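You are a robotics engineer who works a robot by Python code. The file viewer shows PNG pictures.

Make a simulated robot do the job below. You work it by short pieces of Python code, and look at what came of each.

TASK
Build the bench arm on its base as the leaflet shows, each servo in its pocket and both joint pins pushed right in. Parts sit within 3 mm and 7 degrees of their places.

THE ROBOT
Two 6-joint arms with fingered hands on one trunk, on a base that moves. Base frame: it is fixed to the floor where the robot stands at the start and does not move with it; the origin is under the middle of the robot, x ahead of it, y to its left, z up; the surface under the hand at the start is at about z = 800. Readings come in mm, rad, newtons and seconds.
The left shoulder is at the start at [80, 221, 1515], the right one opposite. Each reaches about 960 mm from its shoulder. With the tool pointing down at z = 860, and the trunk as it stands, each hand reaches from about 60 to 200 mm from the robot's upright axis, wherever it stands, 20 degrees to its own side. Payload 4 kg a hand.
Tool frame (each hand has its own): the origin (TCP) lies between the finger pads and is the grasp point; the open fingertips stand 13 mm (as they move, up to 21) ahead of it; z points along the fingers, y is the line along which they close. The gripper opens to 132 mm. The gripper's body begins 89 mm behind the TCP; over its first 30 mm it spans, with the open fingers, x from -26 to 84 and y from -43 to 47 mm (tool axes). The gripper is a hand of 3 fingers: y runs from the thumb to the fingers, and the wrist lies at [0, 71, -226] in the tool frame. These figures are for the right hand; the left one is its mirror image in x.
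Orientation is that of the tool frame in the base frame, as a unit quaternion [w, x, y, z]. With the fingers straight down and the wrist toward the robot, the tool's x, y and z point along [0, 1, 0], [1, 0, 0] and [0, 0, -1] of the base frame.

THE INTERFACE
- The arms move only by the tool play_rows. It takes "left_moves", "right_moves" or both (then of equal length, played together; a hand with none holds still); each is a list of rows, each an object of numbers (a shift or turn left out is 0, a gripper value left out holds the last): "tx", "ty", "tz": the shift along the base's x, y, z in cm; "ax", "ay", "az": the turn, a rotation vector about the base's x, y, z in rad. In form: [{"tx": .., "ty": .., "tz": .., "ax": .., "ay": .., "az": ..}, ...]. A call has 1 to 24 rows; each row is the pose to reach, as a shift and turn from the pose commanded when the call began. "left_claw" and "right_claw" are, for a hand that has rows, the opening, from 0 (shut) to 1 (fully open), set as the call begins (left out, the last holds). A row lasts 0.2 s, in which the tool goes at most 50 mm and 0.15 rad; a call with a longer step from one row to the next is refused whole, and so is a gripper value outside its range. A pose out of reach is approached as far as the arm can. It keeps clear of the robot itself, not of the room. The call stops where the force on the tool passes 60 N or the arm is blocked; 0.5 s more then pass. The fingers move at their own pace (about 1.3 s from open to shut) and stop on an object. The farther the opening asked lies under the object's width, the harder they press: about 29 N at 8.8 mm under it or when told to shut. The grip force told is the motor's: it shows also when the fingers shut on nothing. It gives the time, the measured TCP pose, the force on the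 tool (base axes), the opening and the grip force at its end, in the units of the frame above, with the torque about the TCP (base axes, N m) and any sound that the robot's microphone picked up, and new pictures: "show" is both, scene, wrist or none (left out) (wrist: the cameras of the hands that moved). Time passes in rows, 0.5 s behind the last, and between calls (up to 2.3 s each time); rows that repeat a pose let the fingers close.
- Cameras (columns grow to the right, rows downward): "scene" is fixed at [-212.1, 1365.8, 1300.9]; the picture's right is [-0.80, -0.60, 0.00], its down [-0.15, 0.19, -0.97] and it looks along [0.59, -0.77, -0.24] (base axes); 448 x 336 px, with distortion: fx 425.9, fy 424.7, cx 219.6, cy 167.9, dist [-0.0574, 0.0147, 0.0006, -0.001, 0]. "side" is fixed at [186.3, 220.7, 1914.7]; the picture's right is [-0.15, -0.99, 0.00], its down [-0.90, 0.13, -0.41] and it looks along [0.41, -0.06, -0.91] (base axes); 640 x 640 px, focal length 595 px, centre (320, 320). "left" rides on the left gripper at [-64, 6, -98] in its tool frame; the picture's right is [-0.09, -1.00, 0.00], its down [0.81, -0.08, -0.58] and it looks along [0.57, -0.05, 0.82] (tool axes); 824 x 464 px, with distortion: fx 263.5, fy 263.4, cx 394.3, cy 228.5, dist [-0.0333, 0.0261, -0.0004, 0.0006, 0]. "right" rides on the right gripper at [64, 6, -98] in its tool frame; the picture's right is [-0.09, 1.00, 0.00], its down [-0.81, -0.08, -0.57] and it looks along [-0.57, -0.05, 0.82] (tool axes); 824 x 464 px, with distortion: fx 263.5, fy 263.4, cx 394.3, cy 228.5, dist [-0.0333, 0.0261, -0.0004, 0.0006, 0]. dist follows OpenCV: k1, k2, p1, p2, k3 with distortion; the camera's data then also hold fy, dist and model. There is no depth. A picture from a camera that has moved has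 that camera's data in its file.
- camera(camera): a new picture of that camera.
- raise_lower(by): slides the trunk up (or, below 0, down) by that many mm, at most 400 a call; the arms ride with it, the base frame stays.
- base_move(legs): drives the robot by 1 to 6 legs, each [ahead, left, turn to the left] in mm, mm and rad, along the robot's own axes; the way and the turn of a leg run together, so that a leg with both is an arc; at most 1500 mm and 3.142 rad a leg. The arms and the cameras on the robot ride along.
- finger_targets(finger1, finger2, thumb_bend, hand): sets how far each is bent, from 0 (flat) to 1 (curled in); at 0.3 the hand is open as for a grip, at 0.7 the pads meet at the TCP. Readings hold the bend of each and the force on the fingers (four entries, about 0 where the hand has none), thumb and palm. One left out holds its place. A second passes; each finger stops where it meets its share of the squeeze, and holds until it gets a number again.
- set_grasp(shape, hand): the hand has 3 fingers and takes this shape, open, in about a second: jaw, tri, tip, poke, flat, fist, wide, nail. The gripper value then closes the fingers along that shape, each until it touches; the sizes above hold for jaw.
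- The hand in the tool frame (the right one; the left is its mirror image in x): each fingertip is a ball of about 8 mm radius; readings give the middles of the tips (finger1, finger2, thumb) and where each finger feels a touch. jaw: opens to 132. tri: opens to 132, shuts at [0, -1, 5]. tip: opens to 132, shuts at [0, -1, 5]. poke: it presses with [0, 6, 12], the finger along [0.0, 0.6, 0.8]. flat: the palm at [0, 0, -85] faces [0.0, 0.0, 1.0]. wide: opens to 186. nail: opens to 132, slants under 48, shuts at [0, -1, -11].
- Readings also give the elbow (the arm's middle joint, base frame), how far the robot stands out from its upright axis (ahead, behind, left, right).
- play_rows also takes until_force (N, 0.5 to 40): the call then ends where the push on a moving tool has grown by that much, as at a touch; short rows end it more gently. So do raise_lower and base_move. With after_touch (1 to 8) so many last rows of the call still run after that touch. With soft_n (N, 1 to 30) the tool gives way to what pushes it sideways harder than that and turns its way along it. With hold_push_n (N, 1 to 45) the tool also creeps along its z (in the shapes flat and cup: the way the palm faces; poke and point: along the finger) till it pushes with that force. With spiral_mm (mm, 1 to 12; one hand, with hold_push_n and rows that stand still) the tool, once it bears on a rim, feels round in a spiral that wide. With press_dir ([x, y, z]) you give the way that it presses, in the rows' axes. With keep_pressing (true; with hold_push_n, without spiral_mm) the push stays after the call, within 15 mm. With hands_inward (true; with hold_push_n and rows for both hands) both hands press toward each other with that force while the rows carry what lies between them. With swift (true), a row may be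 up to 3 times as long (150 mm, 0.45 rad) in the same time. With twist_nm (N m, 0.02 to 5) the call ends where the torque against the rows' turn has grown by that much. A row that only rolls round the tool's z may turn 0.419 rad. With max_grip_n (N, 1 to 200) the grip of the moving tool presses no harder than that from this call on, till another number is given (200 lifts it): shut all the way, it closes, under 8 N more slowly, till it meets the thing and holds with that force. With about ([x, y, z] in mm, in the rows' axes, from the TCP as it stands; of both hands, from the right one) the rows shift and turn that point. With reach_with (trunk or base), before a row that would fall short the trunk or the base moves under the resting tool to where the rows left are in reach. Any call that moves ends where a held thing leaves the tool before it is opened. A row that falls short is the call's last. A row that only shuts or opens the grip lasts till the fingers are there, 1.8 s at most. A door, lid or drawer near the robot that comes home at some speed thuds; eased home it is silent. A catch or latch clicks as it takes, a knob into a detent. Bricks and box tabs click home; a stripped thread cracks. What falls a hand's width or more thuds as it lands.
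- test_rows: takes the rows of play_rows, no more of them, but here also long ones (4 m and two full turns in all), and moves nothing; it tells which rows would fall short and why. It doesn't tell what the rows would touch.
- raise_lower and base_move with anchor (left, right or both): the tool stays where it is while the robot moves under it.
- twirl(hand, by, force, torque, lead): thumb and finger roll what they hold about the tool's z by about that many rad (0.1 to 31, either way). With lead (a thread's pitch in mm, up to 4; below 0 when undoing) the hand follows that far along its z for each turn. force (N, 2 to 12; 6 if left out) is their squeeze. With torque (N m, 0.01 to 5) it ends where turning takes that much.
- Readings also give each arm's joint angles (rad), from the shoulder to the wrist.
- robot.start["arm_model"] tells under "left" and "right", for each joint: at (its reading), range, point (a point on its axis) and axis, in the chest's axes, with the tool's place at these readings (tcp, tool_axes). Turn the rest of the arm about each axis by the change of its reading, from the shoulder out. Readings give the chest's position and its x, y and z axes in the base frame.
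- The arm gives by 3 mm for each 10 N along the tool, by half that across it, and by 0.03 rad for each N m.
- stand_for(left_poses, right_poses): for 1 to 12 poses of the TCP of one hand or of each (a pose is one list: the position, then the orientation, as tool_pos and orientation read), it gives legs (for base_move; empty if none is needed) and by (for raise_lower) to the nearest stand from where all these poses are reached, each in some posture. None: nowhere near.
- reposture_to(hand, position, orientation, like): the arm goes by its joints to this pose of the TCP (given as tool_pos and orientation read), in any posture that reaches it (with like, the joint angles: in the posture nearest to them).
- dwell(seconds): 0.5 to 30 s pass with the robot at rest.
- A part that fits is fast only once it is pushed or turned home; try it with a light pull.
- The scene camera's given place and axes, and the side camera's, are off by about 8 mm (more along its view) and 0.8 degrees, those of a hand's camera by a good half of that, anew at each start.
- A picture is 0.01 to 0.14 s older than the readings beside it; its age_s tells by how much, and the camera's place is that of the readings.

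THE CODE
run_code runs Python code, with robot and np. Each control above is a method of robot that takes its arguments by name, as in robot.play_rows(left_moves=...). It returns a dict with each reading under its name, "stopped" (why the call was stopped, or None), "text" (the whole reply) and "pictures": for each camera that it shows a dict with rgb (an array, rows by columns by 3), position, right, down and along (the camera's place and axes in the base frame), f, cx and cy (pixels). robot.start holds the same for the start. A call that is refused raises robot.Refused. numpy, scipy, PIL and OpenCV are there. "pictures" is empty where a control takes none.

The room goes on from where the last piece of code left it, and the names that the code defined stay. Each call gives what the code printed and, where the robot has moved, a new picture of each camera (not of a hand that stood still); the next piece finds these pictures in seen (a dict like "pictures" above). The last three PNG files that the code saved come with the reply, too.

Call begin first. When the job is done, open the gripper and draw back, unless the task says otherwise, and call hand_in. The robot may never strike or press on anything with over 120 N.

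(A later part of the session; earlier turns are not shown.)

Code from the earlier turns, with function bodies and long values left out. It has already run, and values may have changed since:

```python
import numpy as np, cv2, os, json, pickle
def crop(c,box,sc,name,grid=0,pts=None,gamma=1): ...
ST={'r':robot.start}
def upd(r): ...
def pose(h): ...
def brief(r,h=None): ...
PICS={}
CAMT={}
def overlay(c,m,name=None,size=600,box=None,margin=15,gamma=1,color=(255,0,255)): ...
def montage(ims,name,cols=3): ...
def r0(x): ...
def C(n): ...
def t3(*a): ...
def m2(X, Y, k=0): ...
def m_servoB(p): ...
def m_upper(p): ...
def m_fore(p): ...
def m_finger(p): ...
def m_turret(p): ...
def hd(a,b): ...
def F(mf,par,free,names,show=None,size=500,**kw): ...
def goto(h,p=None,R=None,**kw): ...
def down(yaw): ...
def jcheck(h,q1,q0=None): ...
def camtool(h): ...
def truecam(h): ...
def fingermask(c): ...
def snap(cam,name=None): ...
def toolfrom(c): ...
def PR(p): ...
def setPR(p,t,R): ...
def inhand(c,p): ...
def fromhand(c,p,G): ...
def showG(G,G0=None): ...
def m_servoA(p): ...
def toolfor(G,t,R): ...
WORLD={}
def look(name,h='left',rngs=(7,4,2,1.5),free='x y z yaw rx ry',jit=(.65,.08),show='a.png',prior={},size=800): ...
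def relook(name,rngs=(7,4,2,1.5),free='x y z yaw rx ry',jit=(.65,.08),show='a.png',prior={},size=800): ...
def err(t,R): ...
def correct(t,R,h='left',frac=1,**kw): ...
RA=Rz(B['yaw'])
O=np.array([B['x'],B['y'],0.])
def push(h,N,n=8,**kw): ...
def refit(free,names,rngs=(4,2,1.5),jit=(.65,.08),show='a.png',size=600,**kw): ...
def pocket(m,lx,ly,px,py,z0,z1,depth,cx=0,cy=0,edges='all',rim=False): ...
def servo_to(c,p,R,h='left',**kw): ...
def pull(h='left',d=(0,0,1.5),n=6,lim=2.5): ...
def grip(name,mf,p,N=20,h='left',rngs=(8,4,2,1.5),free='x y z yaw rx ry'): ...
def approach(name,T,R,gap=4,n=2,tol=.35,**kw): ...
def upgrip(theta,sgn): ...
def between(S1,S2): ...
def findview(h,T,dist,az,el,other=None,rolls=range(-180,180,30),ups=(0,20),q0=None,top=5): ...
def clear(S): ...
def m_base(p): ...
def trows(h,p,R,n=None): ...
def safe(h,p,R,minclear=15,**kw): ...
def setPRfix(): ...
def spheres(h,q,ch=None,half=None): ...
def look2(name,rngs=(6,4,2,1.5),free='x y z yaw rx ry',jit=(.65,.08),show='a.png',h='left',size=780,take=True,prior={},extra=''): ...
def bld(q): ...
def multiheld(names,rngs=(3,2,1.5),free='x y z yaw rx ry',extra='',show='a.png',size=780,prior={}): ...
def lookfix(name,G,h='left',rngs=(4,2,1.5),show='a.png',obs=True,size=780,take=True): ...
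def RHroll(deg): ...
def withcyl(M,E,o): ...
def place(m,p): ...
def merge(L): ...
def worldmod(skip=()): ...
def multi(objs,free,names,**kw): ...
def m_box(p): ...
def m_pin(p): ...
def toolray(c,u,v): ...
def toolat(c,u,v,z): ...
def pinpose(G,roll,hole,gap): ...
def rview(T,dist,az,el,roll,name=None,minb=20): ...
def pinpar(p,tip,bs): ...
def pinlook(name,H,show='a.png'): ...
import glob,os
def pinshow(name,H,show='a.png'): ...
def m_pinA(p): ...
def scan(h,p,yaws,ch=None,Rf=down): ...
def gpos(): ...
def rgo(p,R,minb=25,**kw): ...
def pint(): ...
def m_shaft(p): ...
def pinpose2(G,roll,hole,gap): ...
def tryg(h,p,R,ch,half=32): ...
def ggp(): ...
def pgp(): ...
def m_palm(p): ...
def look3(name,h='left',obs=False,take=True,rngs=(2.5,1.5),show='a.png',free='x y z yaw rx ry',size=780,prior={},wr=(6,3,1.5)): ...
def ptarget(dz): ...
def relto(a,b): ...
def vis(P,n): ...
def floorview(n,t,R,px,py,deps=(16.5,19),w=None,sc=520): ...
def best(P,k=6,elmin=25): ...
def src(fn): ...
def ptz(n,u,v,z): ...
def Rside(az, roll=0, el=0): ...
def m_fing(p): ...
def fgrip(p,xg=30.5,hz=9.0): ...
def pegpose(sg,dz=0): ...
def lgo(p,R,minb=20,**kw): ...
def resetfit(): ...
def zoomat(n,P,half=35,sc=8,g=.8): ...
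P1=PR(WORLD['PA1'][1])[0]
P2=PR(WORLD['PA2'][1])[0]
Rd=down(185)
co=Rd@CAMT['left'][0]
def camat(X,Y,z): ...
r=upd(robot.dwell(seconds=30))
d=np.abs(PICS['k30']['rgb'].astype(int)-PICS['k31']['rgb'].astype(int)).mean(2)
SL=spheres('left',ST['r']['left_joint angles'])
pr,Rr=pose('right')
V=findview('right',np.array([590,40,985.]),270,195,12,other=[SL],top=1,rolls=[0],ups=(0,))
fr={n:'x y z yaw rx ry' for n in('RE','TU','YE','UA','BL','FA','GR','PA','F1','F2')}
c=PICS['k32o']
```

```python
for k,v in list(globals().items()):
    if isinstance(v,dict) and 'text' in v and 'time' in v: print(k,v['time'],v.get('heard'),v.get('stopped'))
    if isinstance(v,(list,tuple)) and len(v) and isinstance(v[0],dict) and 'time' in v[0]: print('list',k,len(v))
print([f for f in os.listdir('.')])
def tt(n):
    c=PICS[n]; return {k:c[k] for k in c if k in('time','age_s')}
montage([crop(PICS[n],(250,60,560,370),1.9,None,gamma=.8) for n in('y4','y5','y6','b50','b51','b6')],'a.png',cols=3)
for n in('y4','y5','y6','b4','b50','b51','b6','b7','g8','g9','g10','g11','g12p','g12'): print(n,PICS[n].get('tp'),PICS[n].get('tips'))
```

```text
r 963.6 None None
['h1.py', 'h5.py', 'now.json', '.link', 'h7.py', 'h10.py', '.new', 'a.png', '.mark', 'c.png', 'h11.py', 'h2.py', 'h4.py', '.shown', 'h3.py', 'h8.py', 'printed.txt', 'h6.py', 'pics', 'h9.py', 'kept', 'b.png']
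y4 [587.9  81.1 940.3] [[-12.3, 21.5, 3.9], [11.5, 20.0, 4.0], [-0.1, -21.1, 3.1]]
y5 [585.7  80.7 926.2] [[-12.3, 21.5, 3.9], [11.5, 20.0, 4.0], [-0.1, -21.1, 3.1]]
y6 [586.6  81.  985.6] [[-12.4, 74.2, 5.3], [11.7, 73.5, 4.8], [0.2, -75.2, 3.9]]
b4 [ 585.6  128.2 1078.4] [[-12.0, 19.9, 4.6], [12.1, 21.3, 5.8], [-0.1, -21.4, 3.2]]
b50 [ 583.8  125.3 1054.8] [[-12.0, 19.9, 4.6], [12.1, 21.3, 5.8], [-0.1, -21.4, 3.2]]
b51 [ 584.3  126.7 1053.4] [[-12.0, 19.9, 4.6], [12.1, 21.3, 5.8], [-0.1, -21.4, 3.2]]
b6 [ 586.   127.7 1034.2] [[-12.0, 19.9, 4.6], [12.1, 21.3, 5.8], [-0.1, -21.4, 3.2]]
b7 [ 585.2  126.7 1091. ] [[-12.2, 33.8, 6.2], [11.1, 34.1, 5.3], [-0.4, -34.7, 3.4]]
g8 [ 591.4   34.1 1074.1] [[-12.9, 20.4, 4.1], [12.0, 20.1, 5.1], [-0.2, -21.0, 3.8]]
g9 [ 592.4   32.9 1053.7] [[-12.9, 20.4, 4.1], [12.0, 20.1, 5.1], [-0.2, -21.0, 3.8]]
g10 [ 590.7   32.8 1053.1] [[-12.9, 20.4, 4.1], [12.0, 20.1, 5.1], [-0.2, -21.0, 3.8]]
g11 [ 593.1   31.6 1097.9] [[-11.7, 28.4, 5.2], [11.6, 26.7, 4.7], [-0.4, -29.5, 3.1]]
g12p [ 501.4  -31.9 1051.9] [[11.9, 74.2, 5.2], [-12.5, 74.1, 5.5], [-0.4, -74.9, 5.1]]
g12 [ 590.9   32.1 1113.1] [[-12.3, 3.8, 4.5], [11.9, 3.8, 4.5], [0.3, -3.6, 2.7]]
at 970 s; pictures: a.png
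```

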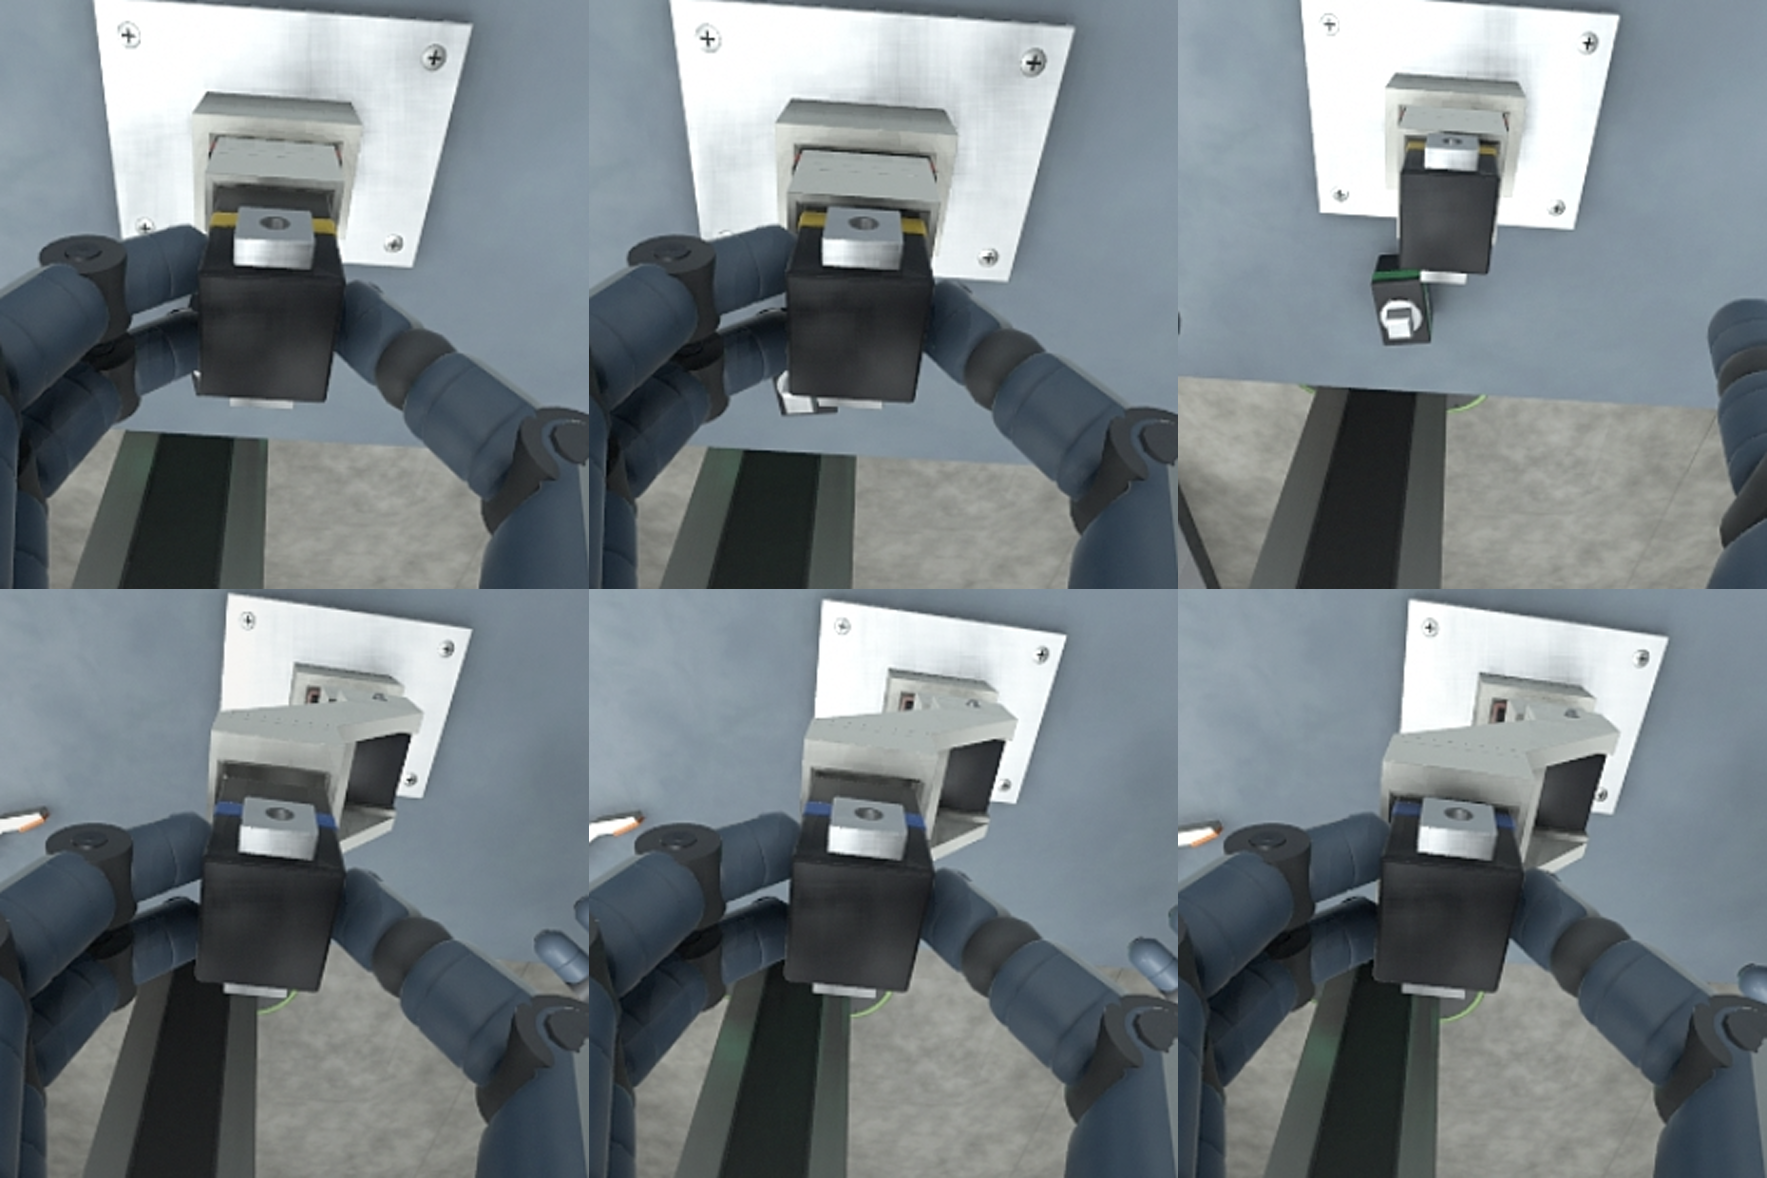

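```python
pr,Rr=pose('right')
rgo(pr+[-50,-130,50],Rr,minclear=60)
pl,Rl=pose('left')
lgo(np.array([500,360,1150.]),down(205),step=25,hold=2,minclear=60)
r=upd(robot.dwell(seconds=3));brief(r);print(r.get('heard'))
c=snap('side','fin');c0=PICS['side1']
montage([crop(c,(290,230,480,400),4.5,None),crop(snap('scene'),(200,100,340,225),6.1,None)],'a.png',cols=2)
```

```text
gap to left 221
t=971.4 stop=None | r p=[393.8, -129.6, 1067.0] F=[-0.5, -0.2, -0.2] T=[0.0, -0.03, -0.04] w=131.8 g=0.0
gap to right 263
t=973.1 stop=None | l p=[499.3, 362.2, 1149.1] F=[-0.4, 0.2, 0.9] T=[0.02, 0.01, 0.0] w=132.0 g=0.1
t=976.1 stop=None | l p=[499.2, 362.1, 1149.1] F=[0.1, 0.1, 0.0] T=[-0.01, -0.03, 0.01] w=132.0 g=0.0 | r p=[393.6, -129.2, 1067.1] F=[0.1, 0.6, 0.3] T=[-0.04, 0.02, -0.02] w=131.8 g=0.0
None
at 976 s; pictures: scene, right, left, side, a.png
```

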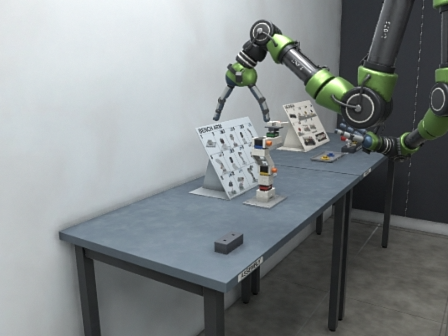

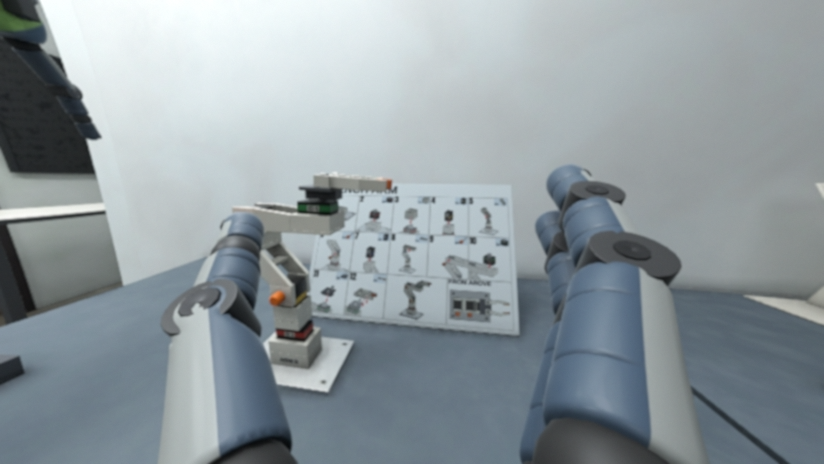

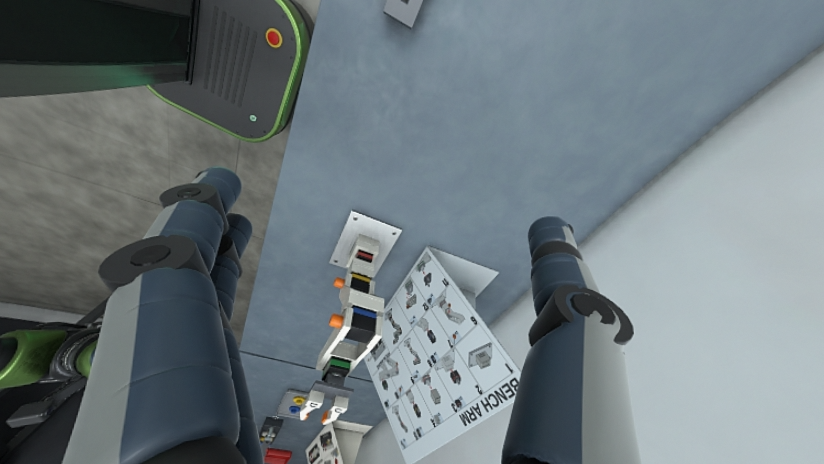

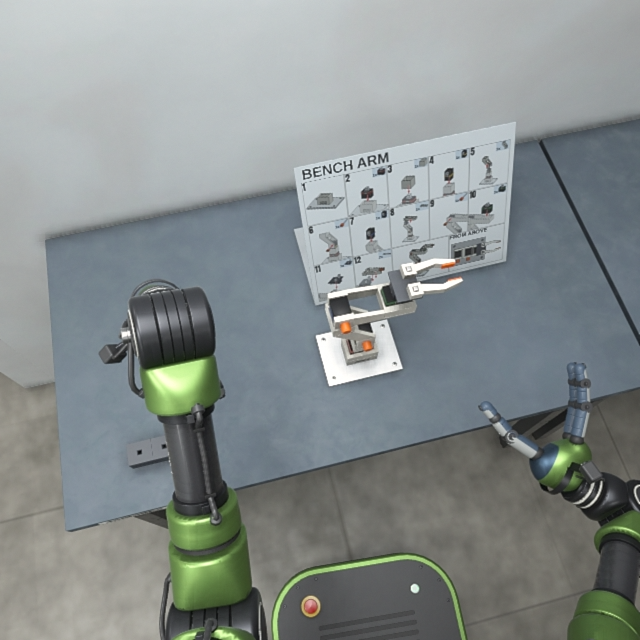

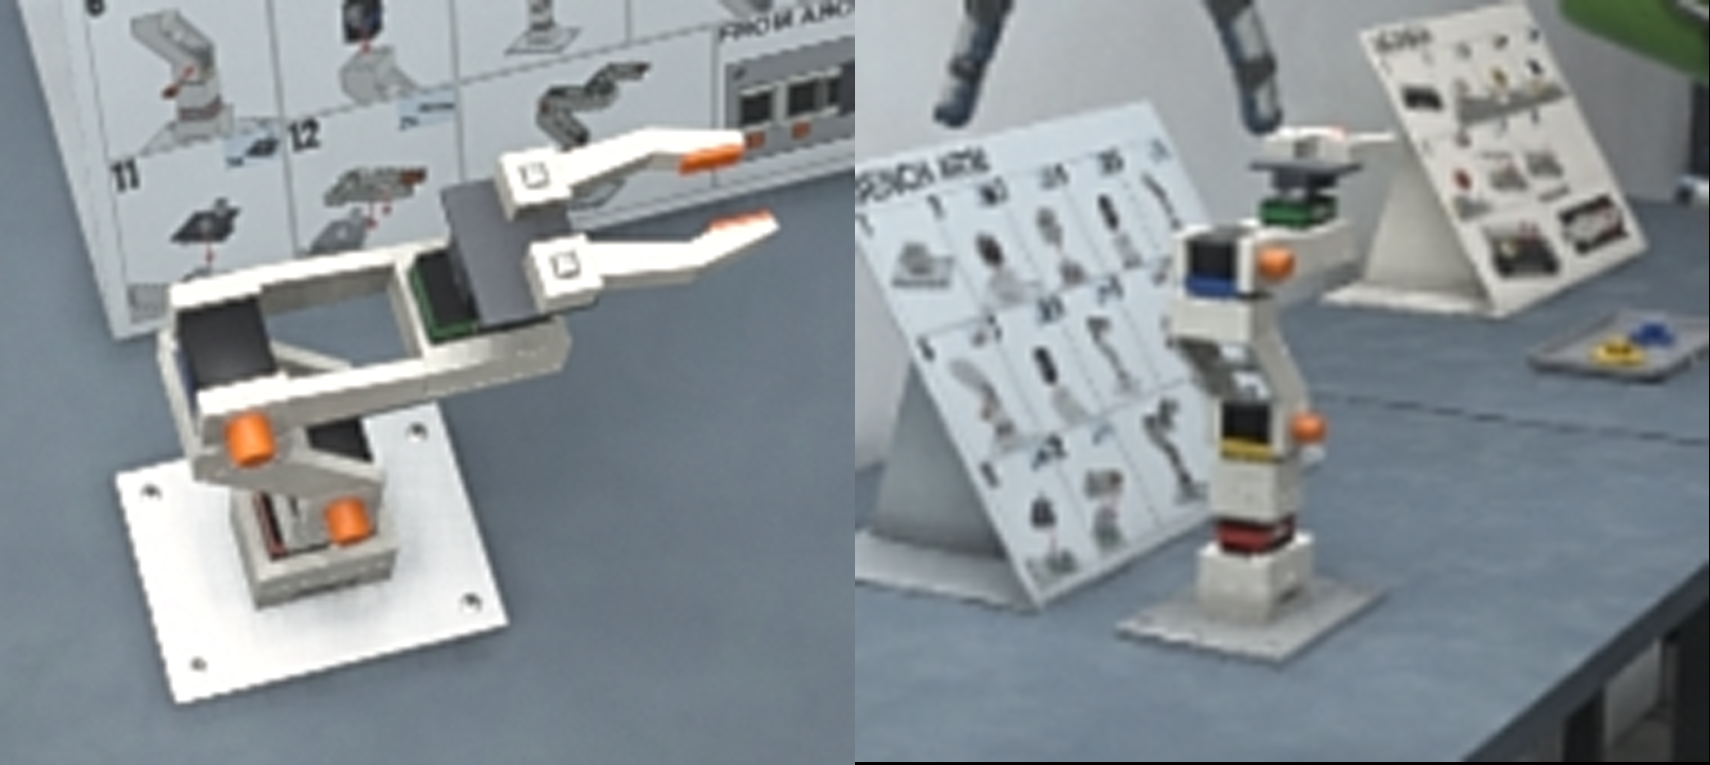

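Request:
hand_in()

```text
Handed in.
```

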